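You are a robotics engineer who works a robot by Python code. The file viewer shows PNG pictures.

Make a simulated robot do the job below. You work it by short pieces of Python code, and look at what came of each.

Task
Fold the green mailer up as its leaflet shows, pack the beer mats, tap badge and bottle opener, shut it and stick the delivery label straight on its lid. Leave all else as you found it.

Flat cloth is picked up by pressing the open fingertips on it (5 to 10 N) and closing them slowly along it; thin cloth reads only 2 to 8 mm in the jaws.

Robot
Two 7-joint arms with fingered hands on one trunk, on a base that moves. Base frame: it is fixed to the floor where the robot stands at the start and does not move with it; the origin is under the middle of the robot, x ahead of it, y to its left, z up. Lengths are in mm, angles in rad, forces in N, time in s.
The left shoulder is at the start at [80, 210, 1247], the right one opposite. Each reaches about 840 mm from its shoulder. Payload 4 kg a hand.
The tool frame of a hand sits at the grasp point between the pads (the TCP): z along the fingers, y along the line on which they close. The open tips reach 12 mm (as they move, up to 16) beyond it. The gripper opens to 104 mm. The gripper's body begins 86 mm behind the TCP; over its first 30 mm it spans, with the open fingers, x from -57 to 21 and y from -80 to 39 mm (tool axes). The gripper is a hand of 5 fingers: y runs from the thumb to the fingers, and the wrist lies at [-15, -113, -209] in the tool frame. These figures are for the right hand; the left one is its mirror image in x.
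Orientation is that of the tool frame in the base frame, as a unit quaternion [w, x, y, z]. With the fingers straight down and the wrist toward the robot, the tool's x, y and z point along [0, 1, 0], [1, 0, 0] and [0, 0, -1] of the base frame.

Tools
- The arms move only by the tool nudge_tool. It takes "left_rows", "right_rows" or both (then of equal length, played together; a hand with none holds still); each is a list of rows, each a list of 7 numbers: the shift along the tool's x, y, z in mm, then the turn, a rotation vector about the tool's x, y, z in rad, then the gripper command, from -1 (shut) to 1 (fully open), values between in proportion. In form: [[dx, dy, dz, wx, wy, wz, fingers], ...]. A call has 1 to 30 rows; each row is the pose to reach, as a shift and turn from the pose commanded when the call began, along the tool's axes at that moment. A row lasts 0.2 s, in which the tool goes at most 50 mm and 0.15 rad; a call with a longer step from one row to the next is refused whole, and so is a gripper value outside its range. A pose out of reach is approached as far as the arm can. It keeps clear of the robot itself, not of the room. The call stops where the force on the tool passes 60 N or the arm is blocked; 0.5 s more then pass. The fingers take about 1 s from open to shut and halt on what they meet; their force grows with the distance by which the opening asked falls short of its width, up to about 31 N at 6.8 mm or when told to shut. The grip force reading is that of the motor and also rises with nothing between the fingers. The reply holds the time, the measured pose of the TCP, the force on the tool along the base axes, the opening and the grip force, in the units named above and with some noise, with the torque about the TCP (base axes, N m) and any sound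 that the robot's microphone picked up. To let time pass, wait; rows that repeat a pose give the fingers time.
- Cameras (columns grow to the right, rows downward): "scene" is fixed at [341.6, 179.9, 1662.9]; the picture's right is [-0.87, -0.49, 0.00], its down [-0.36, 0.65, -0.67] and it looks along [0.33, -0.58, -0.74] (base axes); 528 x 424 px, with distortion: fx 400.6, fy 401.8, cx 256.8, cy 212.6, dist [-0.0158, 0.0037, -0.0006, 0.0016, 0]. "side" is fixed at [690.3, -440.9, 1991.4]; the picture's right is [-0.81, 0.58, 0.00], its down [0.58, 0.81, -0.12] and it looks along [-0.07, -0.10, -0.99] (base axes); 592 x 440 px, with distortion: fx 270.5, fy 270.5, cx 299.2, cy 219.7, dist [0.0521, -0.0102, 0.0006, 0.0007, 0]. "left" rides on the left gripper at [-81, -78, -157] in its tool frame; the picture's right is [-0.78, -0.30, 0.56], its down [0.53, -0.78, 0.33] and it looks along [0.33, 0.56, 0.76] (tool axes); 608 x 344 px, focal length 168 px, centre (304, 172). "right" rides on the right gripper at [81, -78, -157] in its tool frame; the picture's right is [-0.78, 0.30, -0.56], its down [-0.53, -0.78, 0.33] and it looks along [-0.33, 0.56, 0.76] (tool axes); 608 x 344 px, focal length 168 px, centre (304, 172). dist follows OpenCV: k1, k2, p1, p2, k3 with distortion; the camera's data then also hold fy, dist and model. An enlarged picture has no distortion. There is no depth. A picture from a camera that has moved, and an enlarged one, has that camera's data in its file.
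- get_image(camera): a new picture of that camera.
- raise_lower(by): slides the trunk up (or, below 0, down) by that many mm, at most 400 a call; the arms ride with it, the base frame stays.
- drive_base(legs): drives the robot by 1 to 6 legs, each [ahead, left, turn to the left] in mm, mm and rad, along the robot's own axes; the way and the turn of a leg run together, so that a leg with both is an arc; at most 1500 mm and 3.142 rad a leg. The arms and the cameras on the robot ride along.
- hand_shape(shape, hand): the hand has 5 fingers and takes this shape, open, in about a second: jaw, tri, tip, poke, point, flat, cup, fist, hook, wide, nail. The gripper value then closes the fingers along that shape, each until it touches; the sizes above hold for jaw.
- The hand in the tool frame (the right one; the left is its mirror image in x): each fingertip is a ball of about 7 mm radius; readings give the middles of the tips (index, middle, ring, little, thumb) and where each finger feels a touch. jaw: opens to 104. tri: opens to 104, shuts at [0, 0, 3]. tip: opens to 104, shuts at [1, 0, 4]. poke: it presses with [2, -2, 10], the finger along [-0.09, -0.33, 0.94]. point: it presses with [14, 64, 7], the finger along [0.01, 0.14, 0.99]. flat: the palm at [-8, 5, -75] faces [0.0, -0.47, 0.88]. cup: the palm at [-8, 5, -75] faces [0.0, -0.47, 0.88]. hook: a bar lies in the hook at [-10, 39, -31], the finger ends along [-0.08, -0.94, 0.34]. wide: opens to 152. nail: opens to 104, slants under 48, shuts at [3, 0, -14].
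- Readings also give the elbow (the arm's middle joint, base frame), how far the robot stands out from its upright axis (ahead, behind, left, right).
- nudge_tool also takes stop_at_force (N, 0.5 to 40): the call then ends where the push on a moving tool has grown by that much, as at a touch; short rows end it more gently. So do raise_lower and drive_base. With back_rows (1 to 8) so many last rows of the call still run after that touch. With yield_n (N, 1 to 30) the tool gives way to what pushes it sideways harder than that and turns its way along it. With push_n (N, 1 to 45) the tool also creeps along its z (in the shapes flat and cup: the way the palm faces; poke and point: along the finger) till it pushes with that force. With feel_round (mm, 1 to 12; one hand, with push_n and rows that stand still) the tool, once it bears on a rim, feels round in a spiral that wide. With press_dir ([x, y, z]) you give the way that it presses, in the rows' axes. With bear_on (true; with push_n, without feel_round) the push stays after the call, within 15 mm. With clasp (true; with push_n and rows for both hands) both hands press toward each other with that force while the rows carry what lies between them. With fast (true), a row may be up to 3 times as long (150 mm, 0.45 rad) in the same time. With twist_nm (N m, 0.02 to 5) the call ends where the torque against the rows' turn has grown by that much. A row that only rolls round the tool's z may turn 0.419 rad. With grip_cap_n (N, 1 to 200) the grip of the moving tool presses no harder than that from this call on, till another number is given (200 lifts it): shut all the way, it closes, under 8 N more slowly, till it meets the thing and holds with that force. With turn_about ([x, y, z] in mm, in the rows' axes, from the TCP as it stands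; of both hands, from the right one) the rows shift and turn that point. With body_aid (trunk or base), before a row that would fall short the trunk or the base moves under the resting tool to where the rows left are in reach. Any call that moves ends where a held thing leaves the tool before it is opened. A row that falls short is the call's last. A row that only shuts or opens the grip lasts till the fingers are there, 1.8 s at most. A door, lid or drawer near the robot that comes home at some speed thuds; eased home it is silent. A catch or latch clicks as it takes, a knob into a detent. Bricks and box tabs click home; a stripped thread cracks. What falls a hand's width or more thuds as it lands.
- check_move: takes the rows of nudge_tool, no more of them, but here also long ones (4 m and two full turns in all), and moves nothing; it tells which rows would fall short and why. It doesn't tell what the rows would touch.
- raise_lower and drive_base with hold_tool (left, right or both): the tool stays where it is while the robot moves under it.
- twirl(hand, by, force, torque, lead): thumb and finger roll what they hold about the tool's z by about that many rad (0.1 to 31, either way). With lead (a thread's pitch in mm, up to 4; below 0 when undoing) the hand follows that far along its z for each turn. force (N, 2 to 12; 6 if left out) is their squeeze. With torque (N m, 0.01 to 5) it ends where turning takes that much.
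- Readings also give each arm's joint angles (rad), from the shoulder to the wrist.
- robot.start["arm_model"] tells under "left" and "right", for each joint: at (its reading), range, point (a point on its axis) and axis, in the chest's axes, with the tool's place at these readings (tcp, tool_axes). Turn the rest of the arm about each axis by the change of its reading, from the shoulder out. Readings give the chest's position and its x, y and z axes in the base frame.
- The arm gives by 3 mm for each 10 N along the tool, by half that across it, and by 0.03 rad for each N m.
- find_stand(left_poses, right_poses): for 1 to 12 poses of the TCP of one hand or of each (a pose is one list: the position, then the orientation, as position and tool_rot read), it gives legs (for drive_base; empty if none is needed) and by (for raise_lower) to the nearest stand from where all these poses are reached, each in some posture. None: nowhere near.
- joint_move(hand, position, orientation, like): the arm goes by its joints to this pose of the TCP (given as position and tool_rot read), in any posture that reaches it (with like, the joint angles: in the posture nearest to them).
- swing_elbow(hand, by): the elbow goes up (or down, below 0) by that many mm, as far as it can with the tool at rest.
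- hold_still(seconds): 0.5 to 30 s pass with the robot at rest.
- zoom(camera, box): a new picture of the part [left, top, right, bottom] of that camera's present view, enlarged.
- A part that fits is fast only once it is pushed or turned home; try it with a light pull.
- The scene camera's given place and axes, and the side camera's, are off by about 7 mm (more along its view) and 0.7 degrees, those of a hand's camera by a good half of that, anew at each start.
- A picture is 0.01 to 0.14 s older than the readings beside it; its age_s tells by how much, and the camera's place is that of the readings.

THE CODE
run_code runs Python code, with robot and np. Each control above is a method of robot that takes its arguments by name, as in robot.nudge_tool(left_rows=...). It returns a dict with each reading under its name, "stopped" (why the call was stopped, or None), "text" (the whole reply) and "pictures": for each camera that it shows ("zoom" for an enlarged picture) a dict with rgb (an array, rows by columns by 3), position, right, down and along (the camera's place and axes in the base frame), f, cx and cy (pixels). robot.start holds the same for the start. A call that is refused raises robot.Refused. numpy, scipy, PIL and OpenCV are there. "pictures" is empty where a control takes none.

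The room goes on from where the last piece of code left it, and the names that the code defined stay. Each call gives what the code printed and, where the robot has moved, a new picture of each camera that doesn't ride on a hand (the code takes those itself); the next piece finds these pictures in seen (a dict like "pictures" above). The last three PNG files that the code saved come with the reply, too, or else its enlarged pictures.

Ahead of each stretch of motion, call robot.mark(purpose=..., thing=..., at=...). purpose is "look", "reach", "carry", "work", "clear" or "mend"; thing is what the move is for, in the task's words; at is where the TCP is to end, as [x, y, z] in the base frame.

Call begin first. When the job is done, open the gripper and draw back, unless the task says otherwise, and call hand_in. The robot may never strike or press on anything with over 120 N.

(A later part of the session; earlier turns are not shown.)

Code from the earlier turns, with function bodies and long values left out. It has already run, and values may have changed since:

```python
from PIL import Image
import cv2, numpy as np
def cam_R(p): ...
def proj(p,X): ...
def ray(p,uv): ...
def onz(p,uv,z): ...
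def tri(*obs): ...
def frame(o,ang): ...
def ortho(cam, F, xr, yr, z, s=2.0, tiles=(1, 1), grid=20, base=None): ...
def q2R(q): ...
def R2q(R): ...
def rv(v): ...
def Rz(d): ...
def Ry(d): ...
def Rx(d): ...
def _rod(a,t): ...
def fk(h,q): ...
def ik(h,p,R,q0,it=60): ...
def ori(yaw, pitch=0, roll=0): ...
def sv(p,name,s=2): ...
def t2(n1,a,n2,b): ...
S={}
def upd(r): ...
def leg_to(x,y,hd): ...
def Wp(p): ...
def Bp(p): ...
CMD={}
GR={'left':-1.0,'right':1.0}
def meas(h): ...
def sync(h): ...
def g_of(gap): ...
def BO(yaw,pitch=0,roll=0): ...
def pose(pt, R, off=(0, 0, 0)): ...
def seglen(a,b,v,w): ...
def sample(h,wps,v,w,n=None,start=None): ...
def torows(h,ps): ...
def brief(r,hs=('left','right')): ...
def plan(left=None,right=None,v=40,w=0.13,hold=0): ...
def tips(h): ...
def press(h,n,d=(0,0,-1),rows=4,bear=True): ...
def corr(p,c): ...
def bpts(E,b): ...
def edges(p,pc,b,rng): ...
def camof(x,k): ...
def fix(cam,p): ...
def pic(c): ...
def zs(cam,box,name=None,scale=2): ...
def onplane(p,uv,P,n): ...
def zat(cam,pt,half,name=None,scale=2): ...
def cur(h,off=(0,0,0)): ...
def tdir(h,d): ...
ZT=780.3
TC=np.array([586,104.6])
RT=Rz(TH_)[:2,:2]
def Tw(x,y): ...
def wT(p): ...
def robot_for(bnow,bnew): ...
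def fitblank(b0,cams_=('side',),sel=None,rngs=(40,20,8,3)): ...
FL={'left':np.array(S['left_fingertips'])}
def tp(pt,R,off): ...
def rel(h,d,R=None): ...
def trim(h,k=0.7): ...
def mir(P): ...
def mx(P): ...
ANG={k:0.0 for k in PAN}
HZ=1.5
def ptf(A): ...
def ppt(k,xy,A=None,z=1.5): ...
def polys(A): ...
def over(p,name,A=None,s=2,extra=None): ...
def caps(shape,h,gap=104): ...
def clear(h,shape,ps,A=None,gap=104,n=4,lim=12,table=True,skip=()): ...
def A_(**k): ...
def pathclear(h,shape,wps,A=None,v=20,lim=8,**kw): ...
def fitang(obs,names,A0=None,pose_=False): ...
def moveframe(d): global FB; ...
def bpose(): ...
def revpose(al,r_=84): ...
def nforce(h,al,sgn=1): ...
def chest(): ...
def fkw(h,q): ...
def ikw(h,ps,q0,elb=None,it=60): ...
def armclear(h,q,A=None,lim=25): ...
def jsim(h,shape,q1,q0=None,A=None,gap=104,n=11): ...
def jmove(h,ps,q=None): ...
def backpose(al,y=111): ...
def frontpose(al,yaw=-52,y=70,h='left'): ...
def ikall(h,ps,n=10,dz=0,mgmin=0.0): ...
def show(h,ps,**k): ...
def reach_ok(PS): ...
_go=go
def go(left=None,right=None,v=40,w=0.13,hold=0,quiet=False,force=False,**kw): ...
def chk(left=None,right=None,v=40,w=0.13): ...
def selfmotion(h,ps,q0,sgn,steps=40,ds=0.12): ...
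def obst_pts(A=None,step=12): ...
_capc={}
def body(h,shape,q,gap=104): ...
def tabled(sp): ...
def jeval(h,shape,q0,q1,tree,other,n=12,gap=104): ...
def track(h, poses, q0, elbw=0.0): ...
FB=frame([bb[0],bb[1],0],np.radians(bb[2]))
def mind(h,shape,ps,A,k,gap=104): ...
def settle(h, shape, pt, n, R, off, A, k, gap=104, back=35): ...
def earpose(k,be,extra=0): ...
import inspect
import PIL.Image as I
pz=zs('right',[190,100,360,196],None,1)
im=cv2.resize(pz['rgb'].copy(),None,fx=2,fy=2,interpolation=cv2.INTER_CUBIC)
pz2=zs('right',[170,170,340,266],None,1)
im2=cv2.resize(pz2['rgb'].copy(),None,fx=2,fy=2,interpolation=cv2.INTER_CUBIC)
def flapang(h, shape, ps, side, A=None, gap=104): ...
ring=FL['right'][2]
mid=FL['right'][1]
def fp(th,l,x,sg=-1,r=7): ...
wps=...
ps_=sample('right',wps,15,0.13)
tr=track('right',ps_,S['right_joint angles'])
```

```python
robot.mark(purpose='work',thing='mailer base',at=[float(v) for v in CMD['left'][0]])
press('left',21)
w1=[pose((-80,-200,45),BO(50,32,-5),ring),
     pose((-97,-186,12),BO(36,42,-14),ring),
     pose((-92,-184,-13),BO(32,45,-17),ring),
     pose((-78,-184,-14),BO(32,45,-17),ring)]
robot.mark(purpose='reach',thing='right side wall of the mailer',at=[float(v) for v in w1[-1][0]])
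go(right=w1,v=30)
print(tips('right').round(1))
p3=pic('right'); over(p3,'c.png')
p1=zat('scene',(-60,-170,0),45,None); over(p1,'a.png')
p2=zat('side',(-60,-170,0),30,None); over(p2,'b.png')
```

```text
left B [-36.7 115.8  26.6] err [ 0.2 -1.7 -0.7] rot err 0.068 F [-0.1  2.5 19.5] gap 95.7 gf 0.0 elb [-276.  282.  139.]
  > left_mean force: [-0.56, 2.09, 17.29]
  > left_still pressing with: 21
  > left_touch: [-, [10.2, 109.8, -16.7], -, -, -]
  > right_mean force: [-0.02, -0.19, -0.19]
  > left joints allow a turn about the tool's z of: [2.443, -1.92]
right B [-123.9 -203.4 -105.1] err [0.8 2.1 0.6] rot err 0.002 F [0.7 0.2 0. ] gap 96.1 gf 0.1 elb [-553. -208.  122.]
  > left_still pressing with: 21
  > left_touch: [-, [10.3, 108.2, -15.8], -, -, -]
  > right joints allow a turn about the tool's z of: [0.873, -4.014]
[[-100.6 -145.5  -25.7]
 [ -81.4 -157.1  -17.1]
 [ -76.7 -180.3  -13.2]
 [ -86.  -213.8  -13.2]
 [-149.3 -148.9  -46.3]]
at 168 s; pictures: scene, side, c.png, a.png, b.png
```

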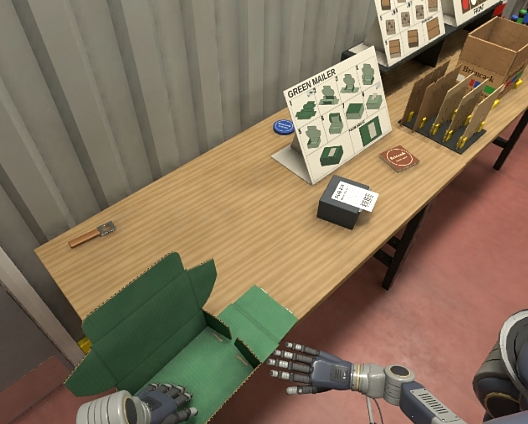

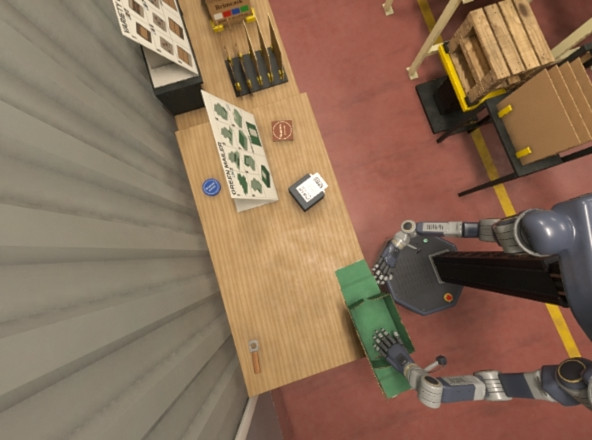

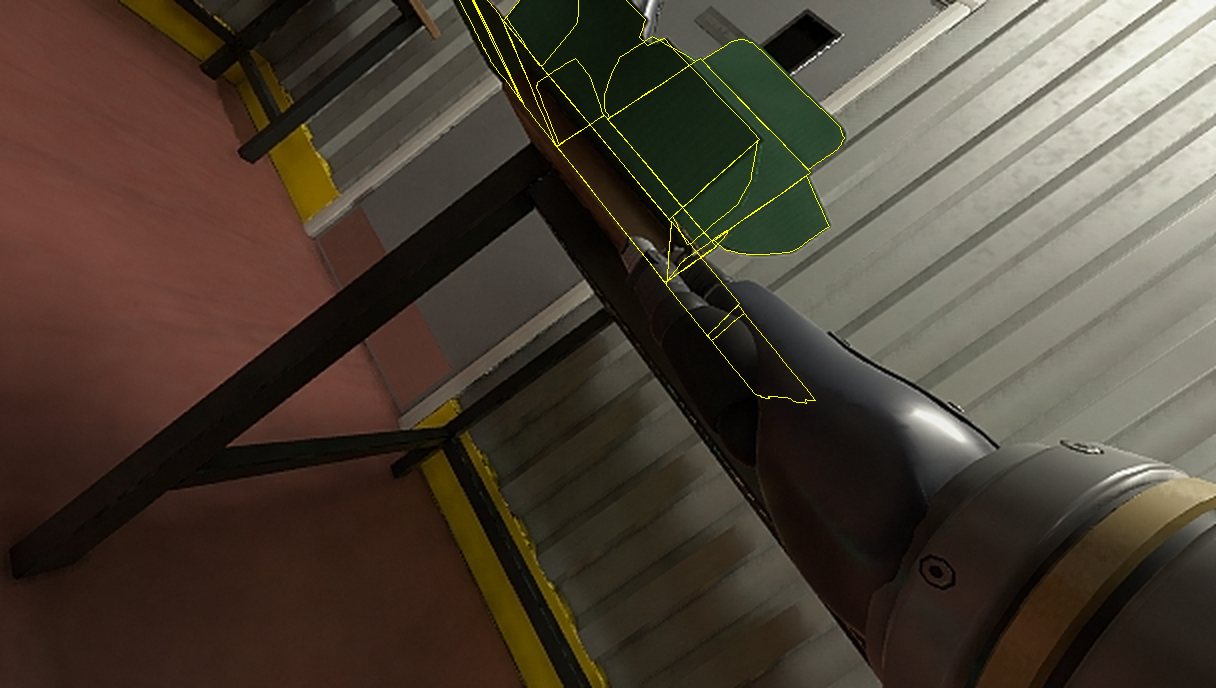

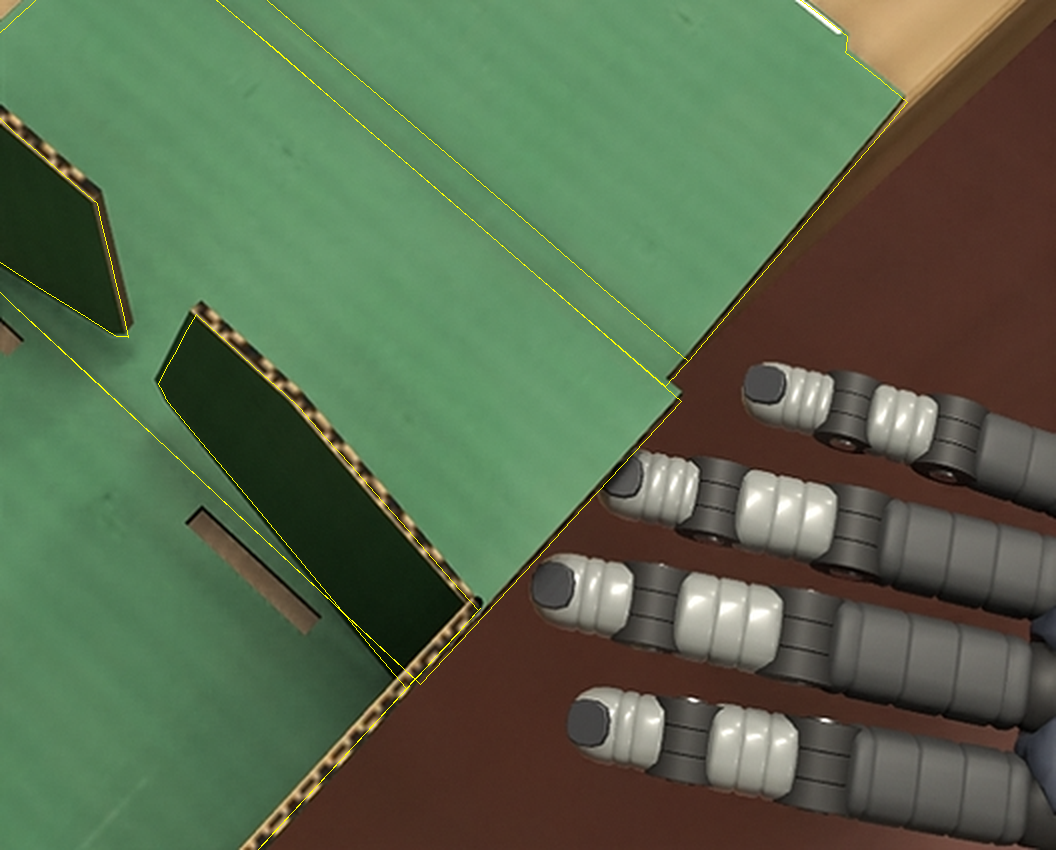

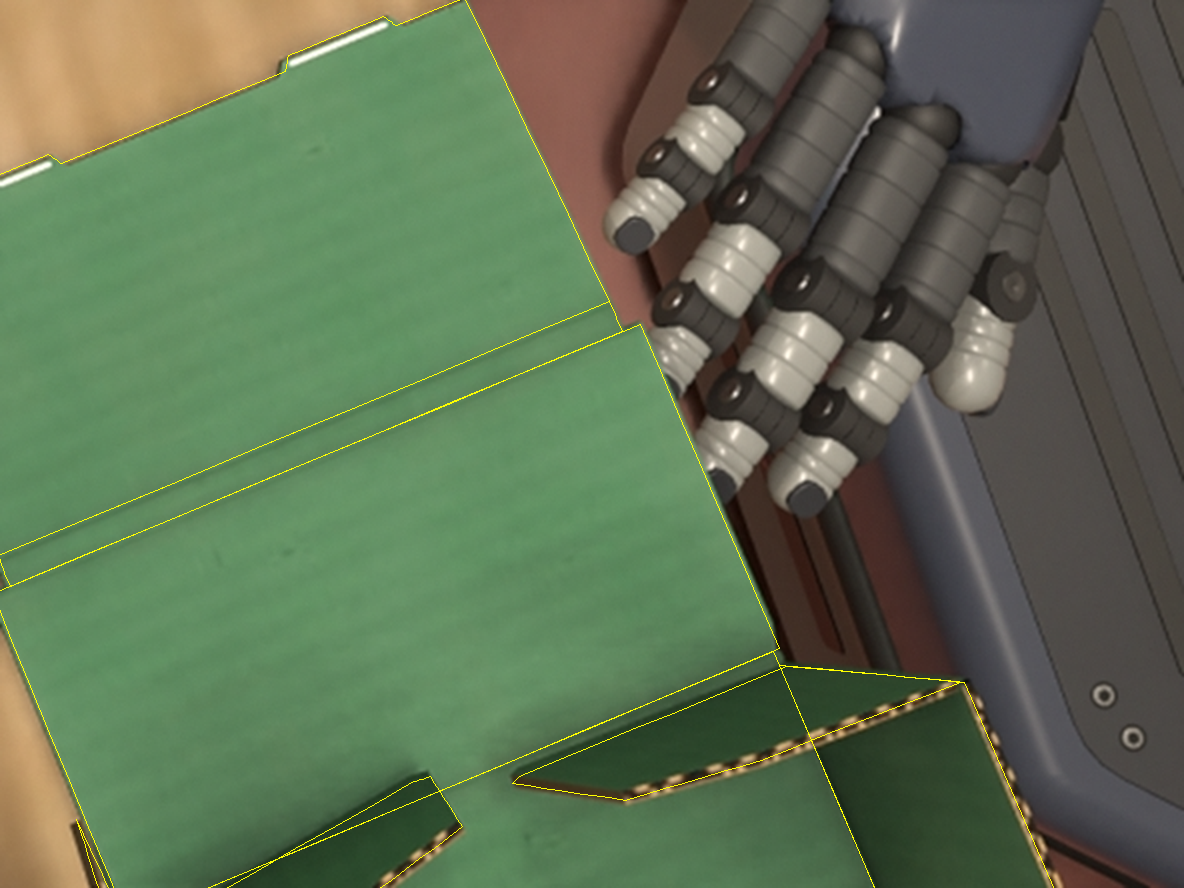

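```python
w2=[pose((-73,-186,-11),BO(32,45,-17),ring),
     pose((-72.5,-186,1),BO(32,45,-18),ring),
     pose((-70,-186,9),BO(33,44,-20),ring),
     pose((-56,-186,22),BO(38,42,-22),ring)]
robot.mark(purpose='work',thing='right side wall of the mailer',at=[float(v) for v in w2[-1][0]])
go(right=w2,v=7)
print(tips('right').round(1),flapang('right','flat',meas('right'),'R'))
A=A_(oR=flapang('right','flat',meas('right'),'R')[0])
p1=zat('scene',(0,-150,30),90,None); over(p1,'a.png',A)
p2=zat('side',(0,-150,30),60,None); over(p2,'b.png',A)
```

```text
right B [ -98.9 -218.1  -67. ] err [0.5 2.3 0.3] rot err 0.010 F [-2.2 -1.  -4. ] gap 96.1 gf 0.0 elb [-538. -220.  122.]
  > left_still pressing with: 21
  > left_touch: [-, [10.0, 108.4, -16.3], -, -, -]
  > right_touch: [-, [-11.3, 108.5, -20.7], -, -, -]
  > right joints allow a turn about the tool's z of: [1.222, -1.571]
[[ -81.7 -150.5    6. ]
 [ -59.8 -160.2   12. ]
 [ -55.5 -183.2   21.4]
 [ -61.9 -215.7   25.8]
 [-129.6 -160.   -14.5]] (31, np.str_('mid2'), 'l', 44, 'x', -61)
at 171 s; pictures: scene, side, a.png, b.png
```

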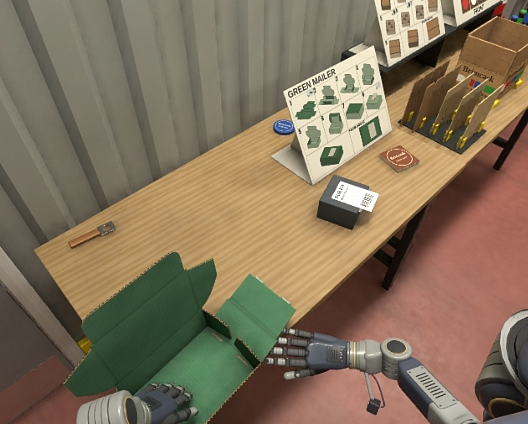

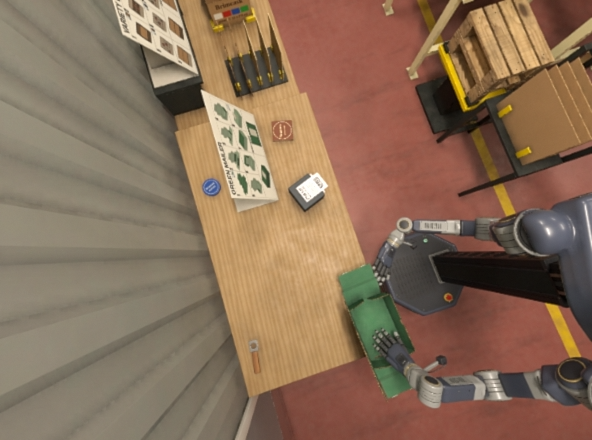

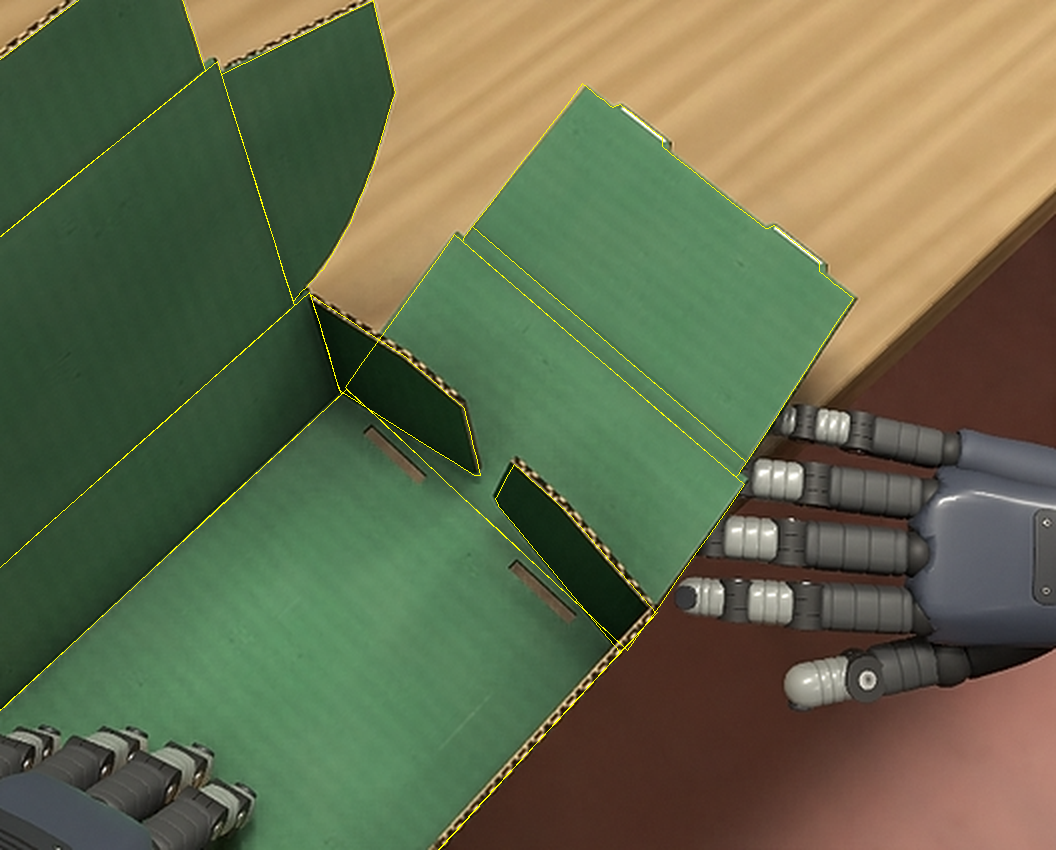

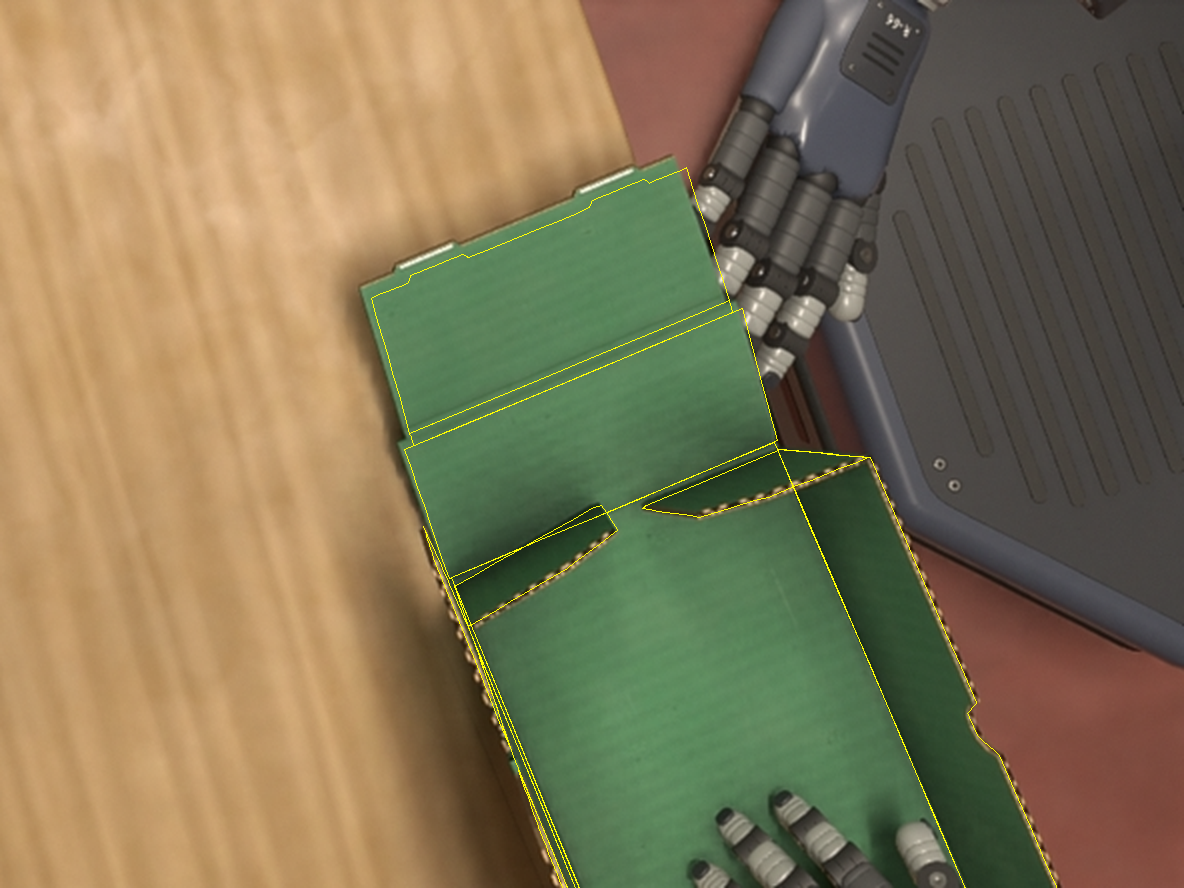

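```python
w3=[pose(fp(45,66,-50),BO(50,35,-18),mid),
     pose(fp(65,66,-35),BO(65,25,-8),mid),
     pose(fp(80,64,-22),BO(74,18,0),mid),
     pose(fp(95,62,-14),BO(76,14,0),mid)]
robot.mark(purpose='work',thing='right side wall of the mailer',at=[float(v) for v in w3[-1][0]])
go(right=w3,v=15)
print(tips('right').round(1),flapang('right','flat',meas('right'),'R'))
A=A_(oR=90,eFR=90,eBR=90)
p1=zat('scene',(0,-100,60),90,None); over(p1,'a.png',A)
p2=zat('side',(0,-100,60),60,None); over(p2,'b.png',A)
p3=pic('right');over(p3,'c.png',A)
```

```text
right B [ -49.5 -216.    20.2] err [-1.2 -2.2  1.6] rot err 0.027 F [ -3.5 -11.1   3.6] gap 96.1 gf 0.1 elb [-310. -204.  122.]
  > left_still pressing with: 21
  > left_touch: [-, [10.4, 108.0, -14.9], -, -, -]
  > right_touch: [-, [-4.1, 112.8, -17.5], -, -, -]
  > right joints allow a turn about the tool's z of: [5.061, -2.094]
[[ -39.1 -129.1   70.6]
 [ -16.6 -125.5   65.3]
 [   5.4 -138.3   69.2]
 [  18.9 -169.5   76.3]
 [ -77.3 -164.4   80.5]] (92, np.str_('mid2'), 'l', 66, 'x', -14)
at 173 s; pictures: scene, side, a.png, b.png, c.png
```

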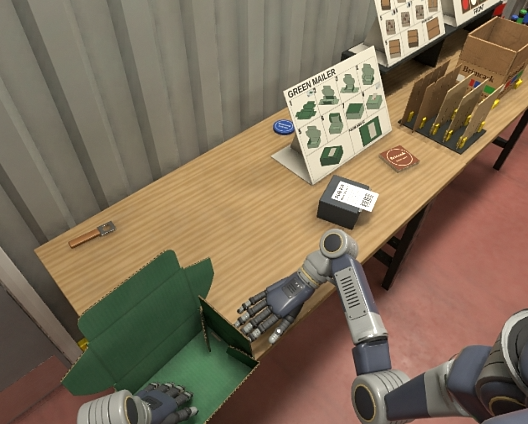

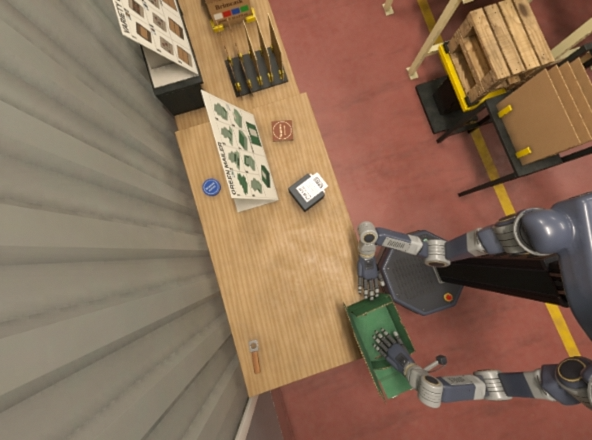

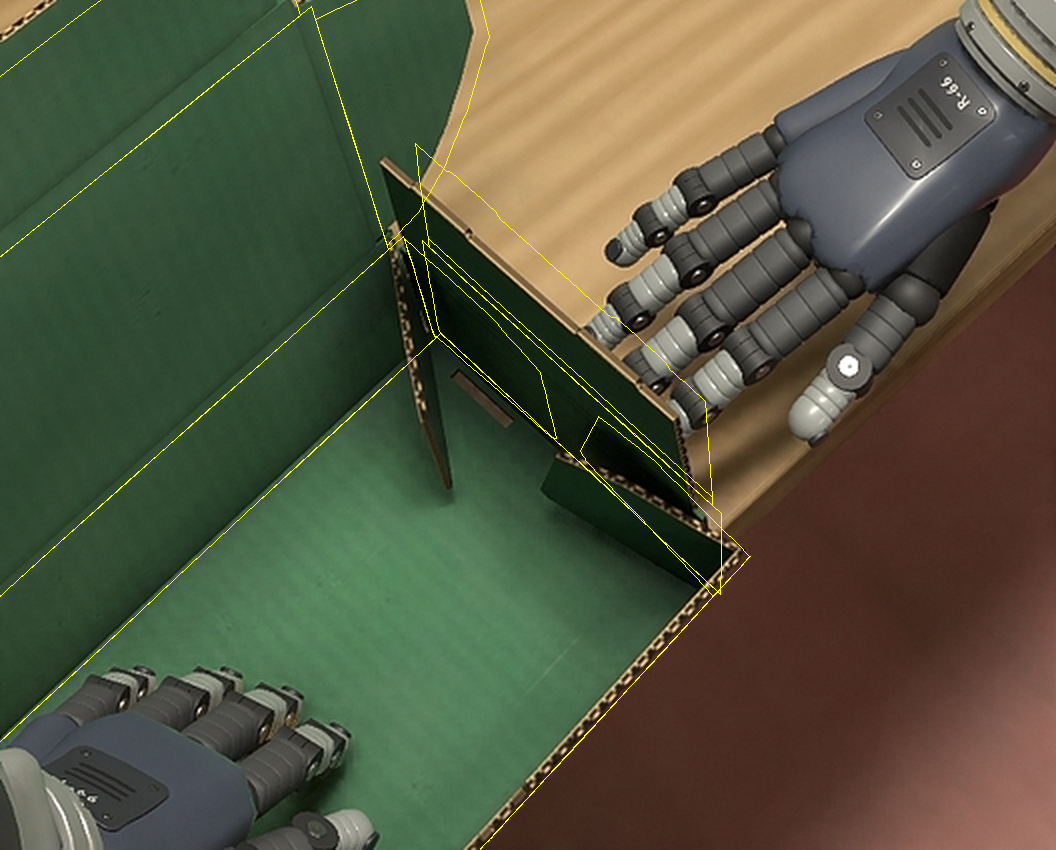

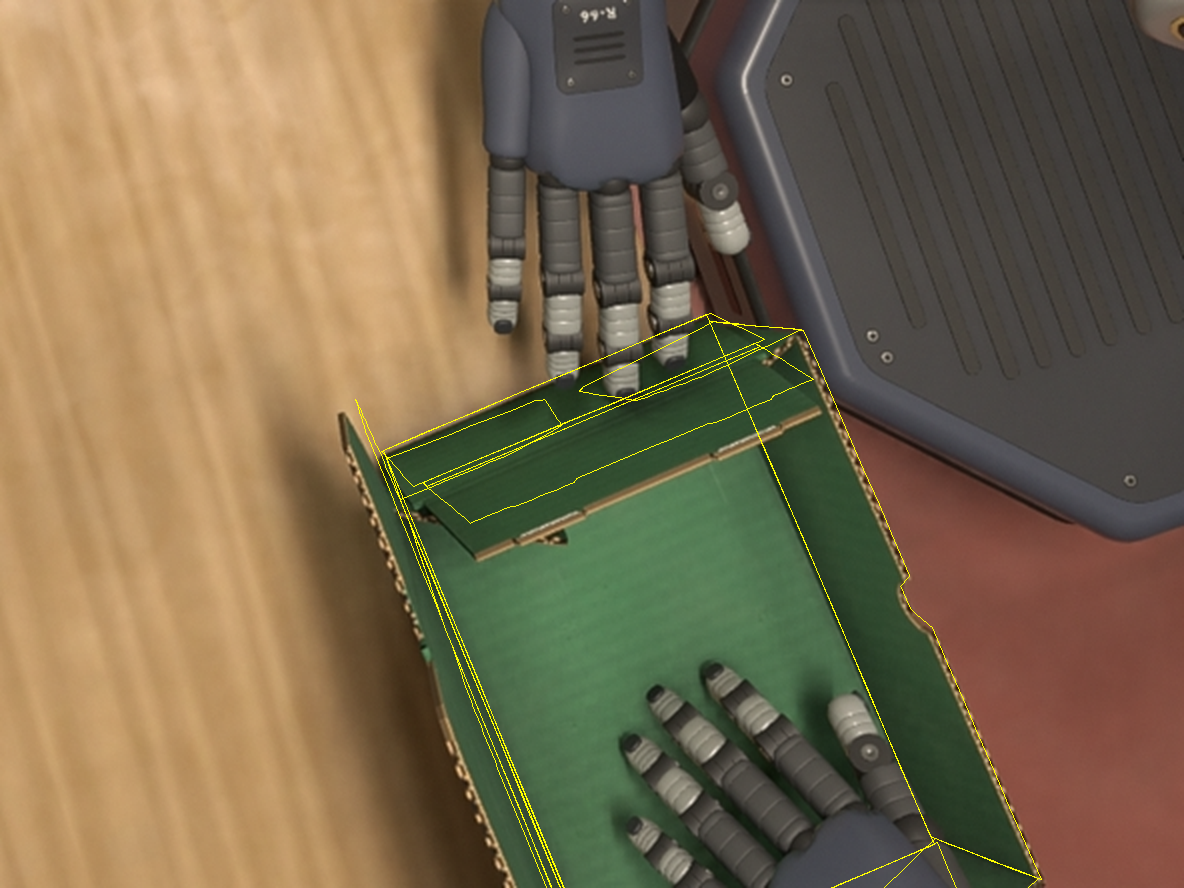

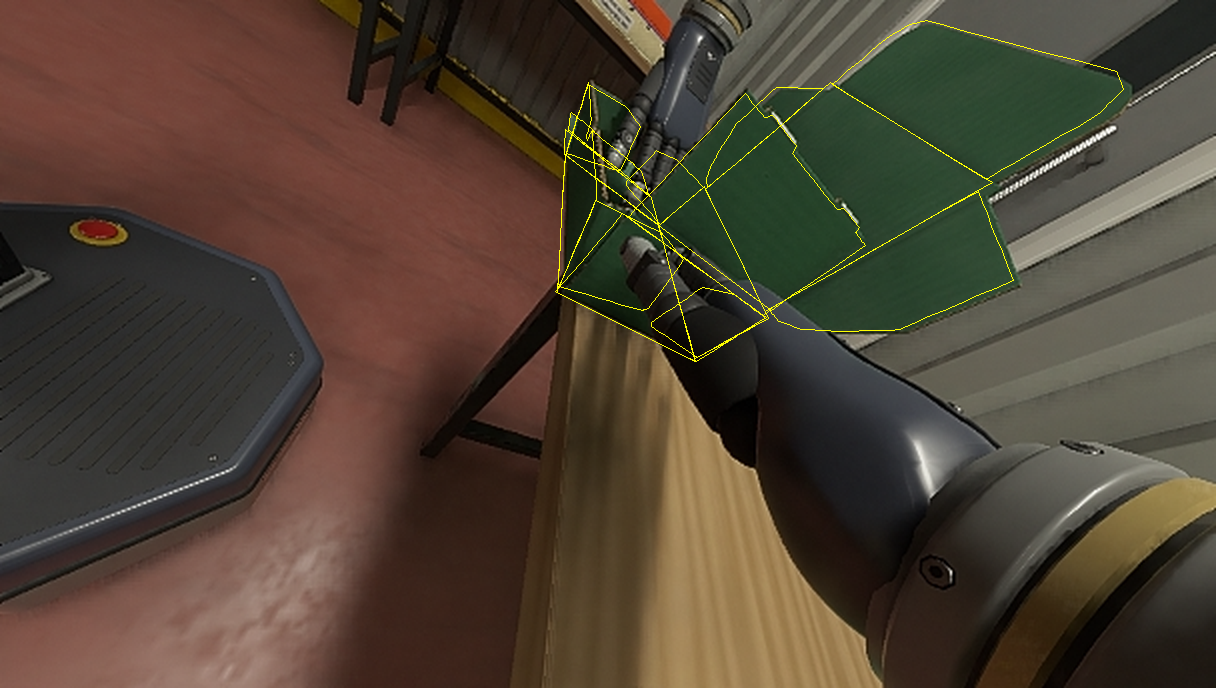

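```python
def JT(h,gap): return np.array([0,gap/2+7,3.5])   # fingertip row, tool frame
def innerpt(th,phi,l,r=8.5):
    t=np.radians(th);a=np.radians(th+phi);m=np.radians(th+phi/2)
    P=np.array([0,1.5])+75.5*np.array([np.cos(t),np.sin(t)])+7*np.array([np.cos(m),np.sin(m)])
    return P+l*np.array([np.cos(a),np.sin(a)])+r*np.array([np.sin(a),-np.cos(a)])
def sidepose(h,uz,p,gap,x=-8,yaw=90):
    sg=1 if h=='left' else -1
    R=BO(-sg*yaw,p);ps=pose((x,sg*(118.5+uz[0]),uz[1]),R,JT(h,gap));return (ps[0],ps[1],g_of(gap))
A1=A_(oR=56,eFR=85,eBR=85)
wr=[pose(fp(62,66,-20),BO(74,16,0),mid),pose((-28,-228,70),BO(72,14,0),mid),pose((-35,-240,150),BO(70,8,0),mid),pose((-30,-200,205),BO(70,5,0),mid)]
pathclear('right','flat',wr,A1,v=20)
print('TCP at shape change',Bp(wr[-1][0]).round(0),clear('right','jaw',wr[-1],A1,lim=40))
wh=[(*pose((-20,-130,165),BO(68,3)),-0.6),(*pose((-8,-55,120),BO(66,0)),-1),(*pose((-5,-48,20),BO(66,0)),-1)]
ps_=sample('right',wr+wh,25,0.13)
tr=track('right',ps_,S['right_joint angles'])
for x_,t_ in list(zip(ps_,tr))[::2]:
    print(Bp(x_[0]).round(0),round(x_[2],2),clear('right','jaw',x_,A1,gap=(x_[2]+1)*52,lim=15),'|',round(t_[1],1),round(t_[2],2),t_[3].round(0))
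chk(right=wr+wh)
LS=[(np.array([185,40]),35,60),(np.array([180,-12]),55,60),(np.array([135,-16]),62,60),(innerpt(20,25,48),62,60),(innerpt(50,30,48),55,60),(innerpt(80,30,48),45,58),(innerpt(90,55,46),36,55),(innerpt(90,90,45),26,52),(innerpt(90,135,45),5,39),(innerpt(90,180,42),0,10)]
wl=[sidepose('left',*a) for a in LS]
w0=[pose((0,50,110),BO(-72,-20),FL['left'][1]),pose((-10,170,130),BO(-80,5),FL['left'][1])]
ps_=sample('left',w0+wl,30,0.13)
tr=track('left',ps_,S['left_joint angles'])
for x_,t_ in list(zip(ps_,tr))[::2]:
    print(Bp(x_[0]).round(0),round(x_[2],2),'|',round(t_[1],1),round(t_[2],2),t_[3].round(0),t_[0].round(2))
chk(left=w0+wl)
```

```text
0 [ -53. -232.   12.] iR:-8(idx1) rR:-7(ring2) oR:-6(ring2)
1 [ -58. -250.    8.] oR:-5(mid2) rR:-3(mid2) iR:0(mid2)
TCP at shape change [ -76. -294.  175.] 
[ -54. -236.   11.] 1.0 table:-8(th2) | 0.0 0.07 [-320. -224.  119.]
[ -63. -283.   16.] 1.0 table:-5(th2) | 0.0 0.06 [-329. -267.  119.]
[ -70. -320.   37.] 1.0  | 0.0 0.07 [-344. -314.  126.]
[ -76. -327.   85.] 1.0  | 0.0 0.12 [-361. -365.  143.]
[ -79. -323.  130.] 1.0  | 0.0 0.2 [-370. -413.  175.]
[ -76. -296.  171.] 1.0  | 0.0 0.27 [-361. -444.  209.]
[ -62. -252.  173.] 0.59  | 0.0 0.38 [-342. -445.  218.]
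[ -46. -206.  170.] 0.14  | 0.0 0.48 [-317. -438.  223.]
[ -30. -160.  167.] -0.31  | 0.0 0.56 [-287. -425.  229.]
[ -18. -115.  156.] -0.68  | 0.0 0.63 [-261. -407.  233.]
[-11. -74. 131.] -0.9  | 0.0 0.71 [-241. -385.  230.]
[ -7. -53.  93.] -1.0  | 0.0 0.79 [-240. -370.  218.]
[ -6. -50.  44.] -1.0  | 0.0 0.88 [-253. -362.  200.]
OK
[-39. 125.  49.] 1.0 | 0.0 0.21 [-257.  293.  153.] [ 0.57  0.65 -0.91  1.6   0.7  -1.8  -0.68]
[-42. 141. 105.] 1.0 | 0.0 0.18 [-238.  340.  190.] [ 0.71  0.83 -1.02  1.69  0.96 -1.82 -0.57]
[-42. 183. 119.] 1.0 | 0.0 0.28 [-269.  384.  203.] [ 0.95  0.89 -1.09  1.71  1.19 -1.73 -0.72]
[-40. 240. 107.] 1.0 | 0.0 0.32 [-316.  403.  196.] [ 1.17  0.86 -1.08  1.58  1.39 -1.68 -1.07]
[-32. 285.  83.] 0.82 | 0.0 0.31 [-328.  410.  199.] [ 1.23  0.87 -1.07  1.28  1.6  -1.7  -1.44]
[-18. 315.  47.] 0.43 | 0.0 0.23 [-296.  412.  217.] [ 1.11  0.95 -1.08  0.78  1.84 -1.78 -1.84]
[ -8. 333.   8.] 0.15 | 13.6 0.01 [-224.  385.  243.] [ 0.81  1.06 -1.08  0.04  2.03 -1.98 -2.3 ]
[ -8. 323. -37.] 0.15 | 54.0 0.01 [-245.  376.  214.] [ 0.85  0.94 -1.06  0.04  2.12 -1.96 -2.36]
[ -8. 273. -42.] 0.15 | 54.5 0.01 [-245.  356.  196.] [ 0.78  0.86 -1.02  0.04  2.21 -1.98 -2.35]
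[ -8. 259.  15.] 0.15 | 28.7 0.01 [-237.  375.  220.] [ 0.81  0.93 -1.63  0.14  2.85 -2.   -2.25]
[ -8. 227.  63.] 0.15 | 0.1 0.07 [-244.  385.  224.] [ 0.86  0.95 -1.44  0.36  2.66 -1.94 -2.11]
[ -8. 181.  95.] 0.13 | 0.0 0.37 [-285.  405.  215.] [ 1.05  0.92 -1.39  0.86  2.45 -1.64 -1.86]
[ -8. 126. 102.] 0.08 | 0.0 0.58 [-286.  409.  219.] [ 1.06  0.94 -1.42  1.16  2.28 -1.39 -1.66]
[ -8. 100.  78.] -0.01 | 0.0 0.77 [-267.  413.  238.] [ 1.    1.01 -1.51  1.29  2.09 -1.2  -1.48]
[ -8. 101.  61.] -0.19 | 0.0 0.9 [-241.  418.  271.] [ 0.94  1.13 -1.6   1.37  1.92 -1.11 -1.27]
[ -8. 115.  38.] -0.81 | 0.0 0.89 [-224.  416.  290.] [ 0.89  1.19 -1.68  1.39  1.81 -1.08 -1.15]
left hand would fall short: row 11, 12, 13, 14, 15, 16, 17 (row 11: joint 4, 6 at its end (1 is at the shoulder); short by 5.0 mm and 0.017 rad; another posture of the arm reaches the last pose; with body_aid the robot looks for a place from which the rows are in reach)
at 173 s; pictures: scene, side
```

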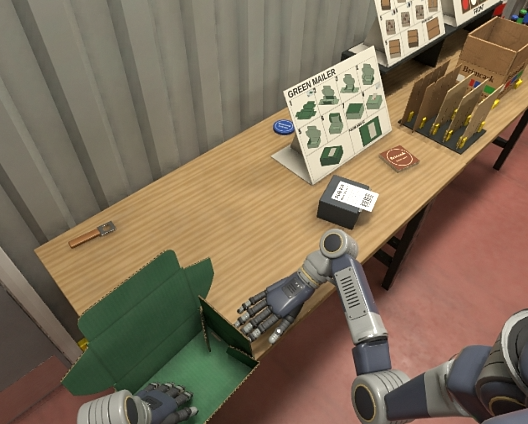

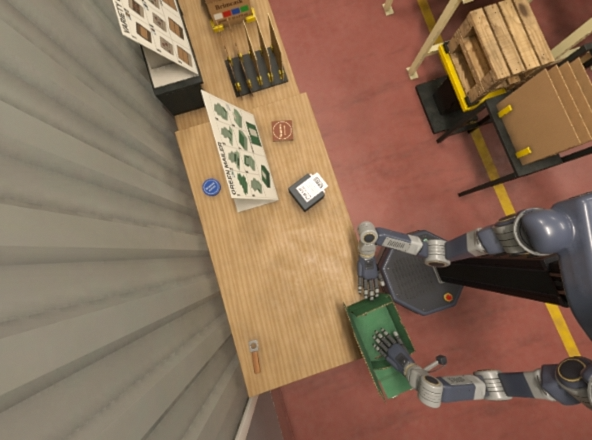

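```python
wr=[pose(fp(62,66,-20),BO(74,16,0),mid),pose((-28,-226,70),BO(72,14,0),mid),pose((-33,-234,145),BO(70,8,0),mid),pose((-28,-185,198),BO(70,5,0),mid)]
robot.mark(purpose='clear',thing='right side wall of the mailer',at=[float(v) for v in wr[-1][0]])
go(right=wr,v=30)
upd(robot.hand_shape(shape='jaw',hand='right'));GR['right']=1.0
A1=A_(oR=56,eFR=85,eBR=85)
p1=zat('scene',(0,-100,60),100,None); over(p1,'a.png',A1)
p2=zat('side',(0,-100,60),60,None); over(p2,'b.png',A1)
p3=pic('right');over(p3,'c.png',A1)
print(tips('right').round(0))
```

```text
right B [ -76.2 -277.8  169. ] err [-2.5  1.   0.6] rot err 0.005 F [-0.3 -0.4  0.8] gap 96.1 gf 0.1 elb [-331. -383.  168.]
  > left_still pressing with: 21
  > left_touch: [-, [9.4, 108.2, -15.2], -, -, -]
  > right joints allow a turn about the tool's z of: [1.745, -2.443]
[[ -61. -219.  172.]
 [ -45. -224.  170.]
 [ -29. -227.  176.]
 [ -16. -239.  195.]
 [-101. -326.  160.]]
at 176 s; pictures: scene, side, a.png, b.png, c.png
```

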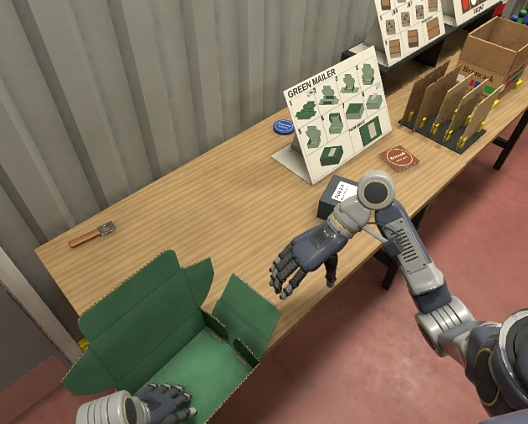

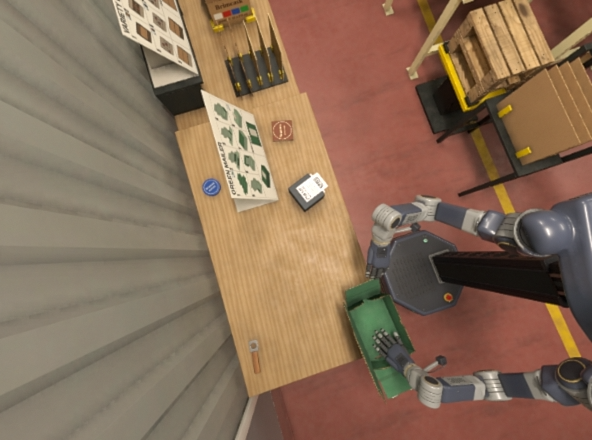

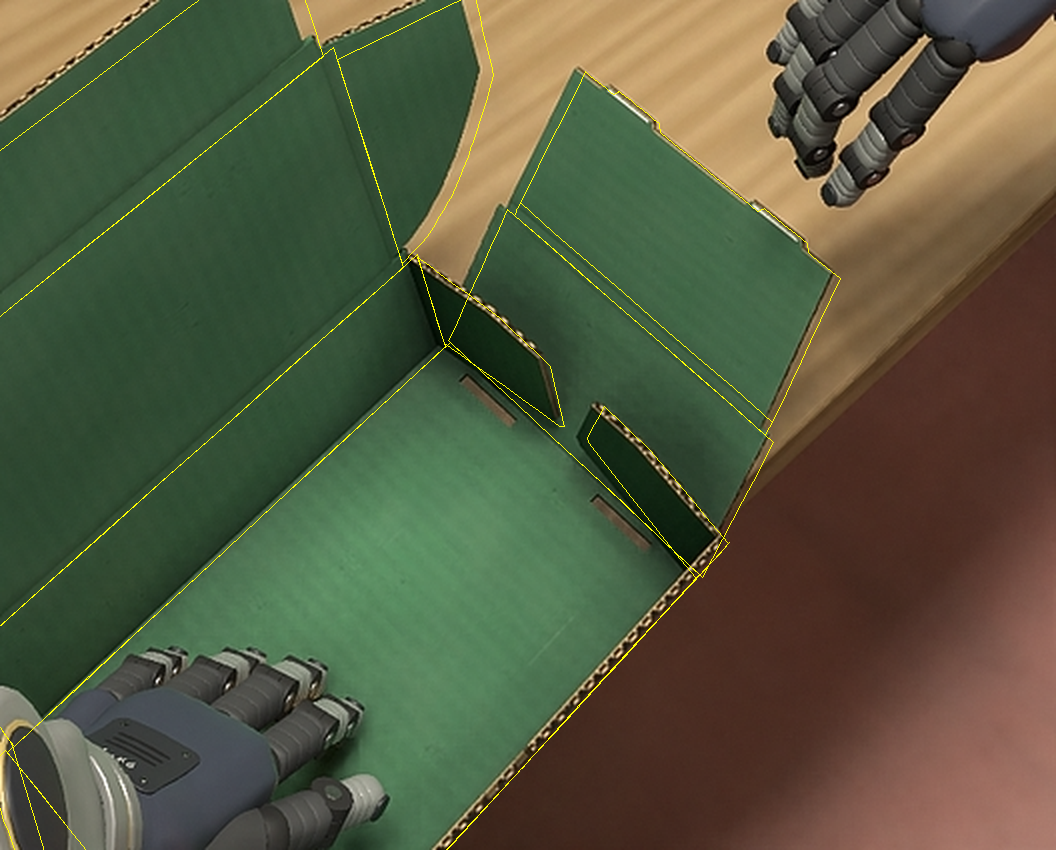

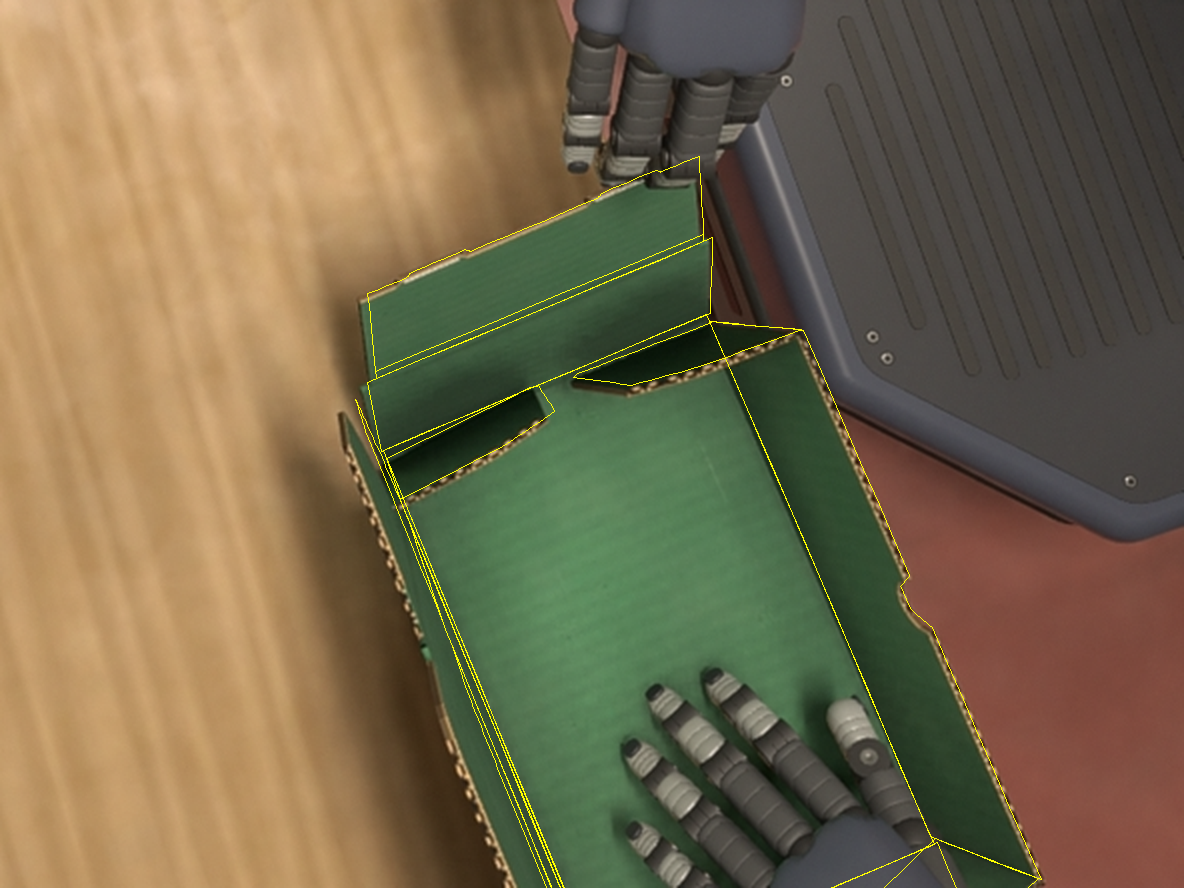

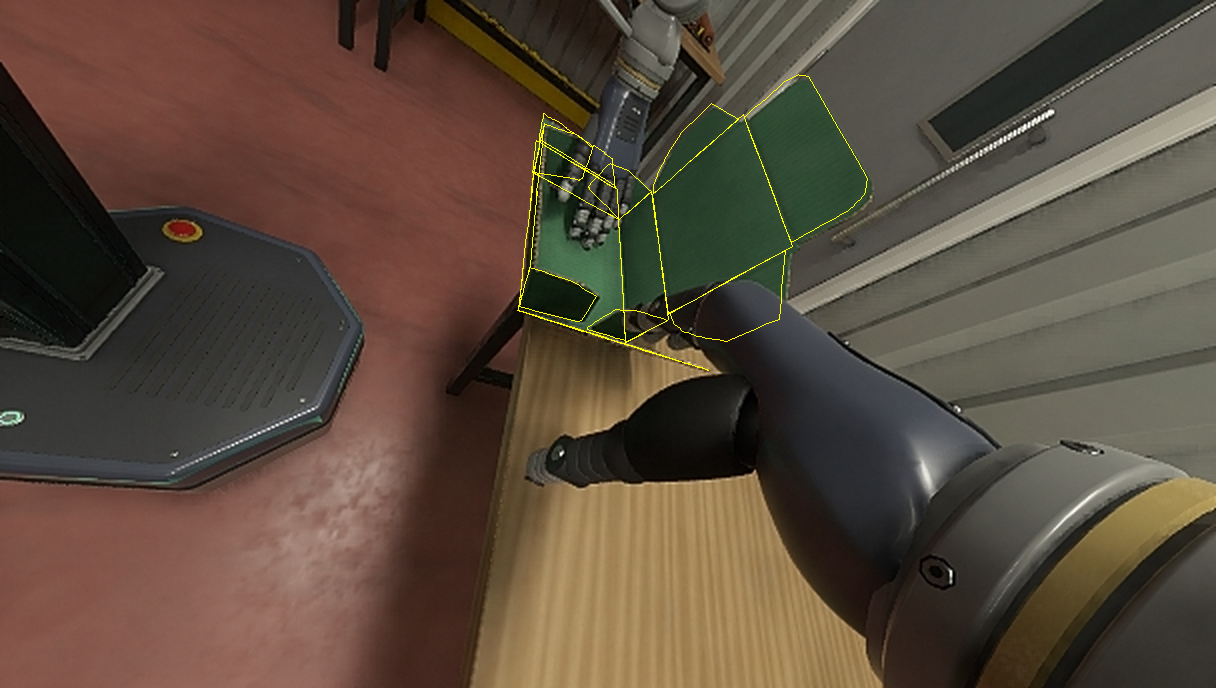

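```python
ANG.update(oR=56,eFR=87,eBR=85)
wh=[(*pose((-25,-140,165),BO(68,3)),-0.6),(*pose((-8,-58,125),BO(66,0)),-1),(*pose((-5,-50,18),BO(66,0)),-1)]
for x_ in sample('right',wh,25,0.13):
    s_=clear('right','jaw',x_,gap=(x_[2]+1)*52,lim=15)
    if s_: print(Bp(x_[0]).round(0),s_)
robot.mark(purpose='reach',thing='mailer base',at=[float(v) for v in wh[-1][0]])
go(right=wh,v=35)
robot.mark(purpose='work',thing='mailer base',at=[float(v) for v in wh[-1][0]])
press('right',20,rows=5)
print(tips('right').round(0))
p1=zat('scene',(0,-20,60),100,None); over(p1,'a.png')
p2=zat('side',(0,0,60),70,None); over(p2,'b.png')
```

```text
[ -5. -50.  18.] base:4(mid2) table:7(mid2)
right B [ -4.3 -48.5  16.7] err [ 0.7  1.5 -1.3] rot err 0.003 F [ 0.   0.4 -0.6] gap 0.2 gf 30.1 elb [-287. -313.  152.]
  > left_still pressing with: 21
  > left_touch: [-, [10.4, 108.4, -16.9], -, -, -]
  > right joints allow a turn about the tool's z of: [2.443, -2.269]
right B [ -4.6 -45.2  15.1] err [ 0.4  4.8 -2.9] rot err 0.015 F [-1.6  3.1 19. ] gap 0.2 gf 31.2 elb [-285. -311.  148.]
  > left_mean force: [0.99, 2.23, 20.2]
  > left_still pressing with: 21
  > left_touch: [-, [11.1, 107.9, -15.5], -, -, -]
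  > right_mean force: [-0.54, 0.92, 15.29]
  > right_still pressing with: 20
  > right_touch: [[5.7, 2.9, 7.4], -, -, -, -]
  > right joints allow a turn about the tool's z of: [2.269, -2.269]
[[ -9. -41.  13.]
 [  8. -49.  12.]
 [ 23. -53.  15.]
 [ 37. -57.  27.]
 [ -2. -46.  15.]]
at 181 s; pictures: scene, side, a.png, b.png
```

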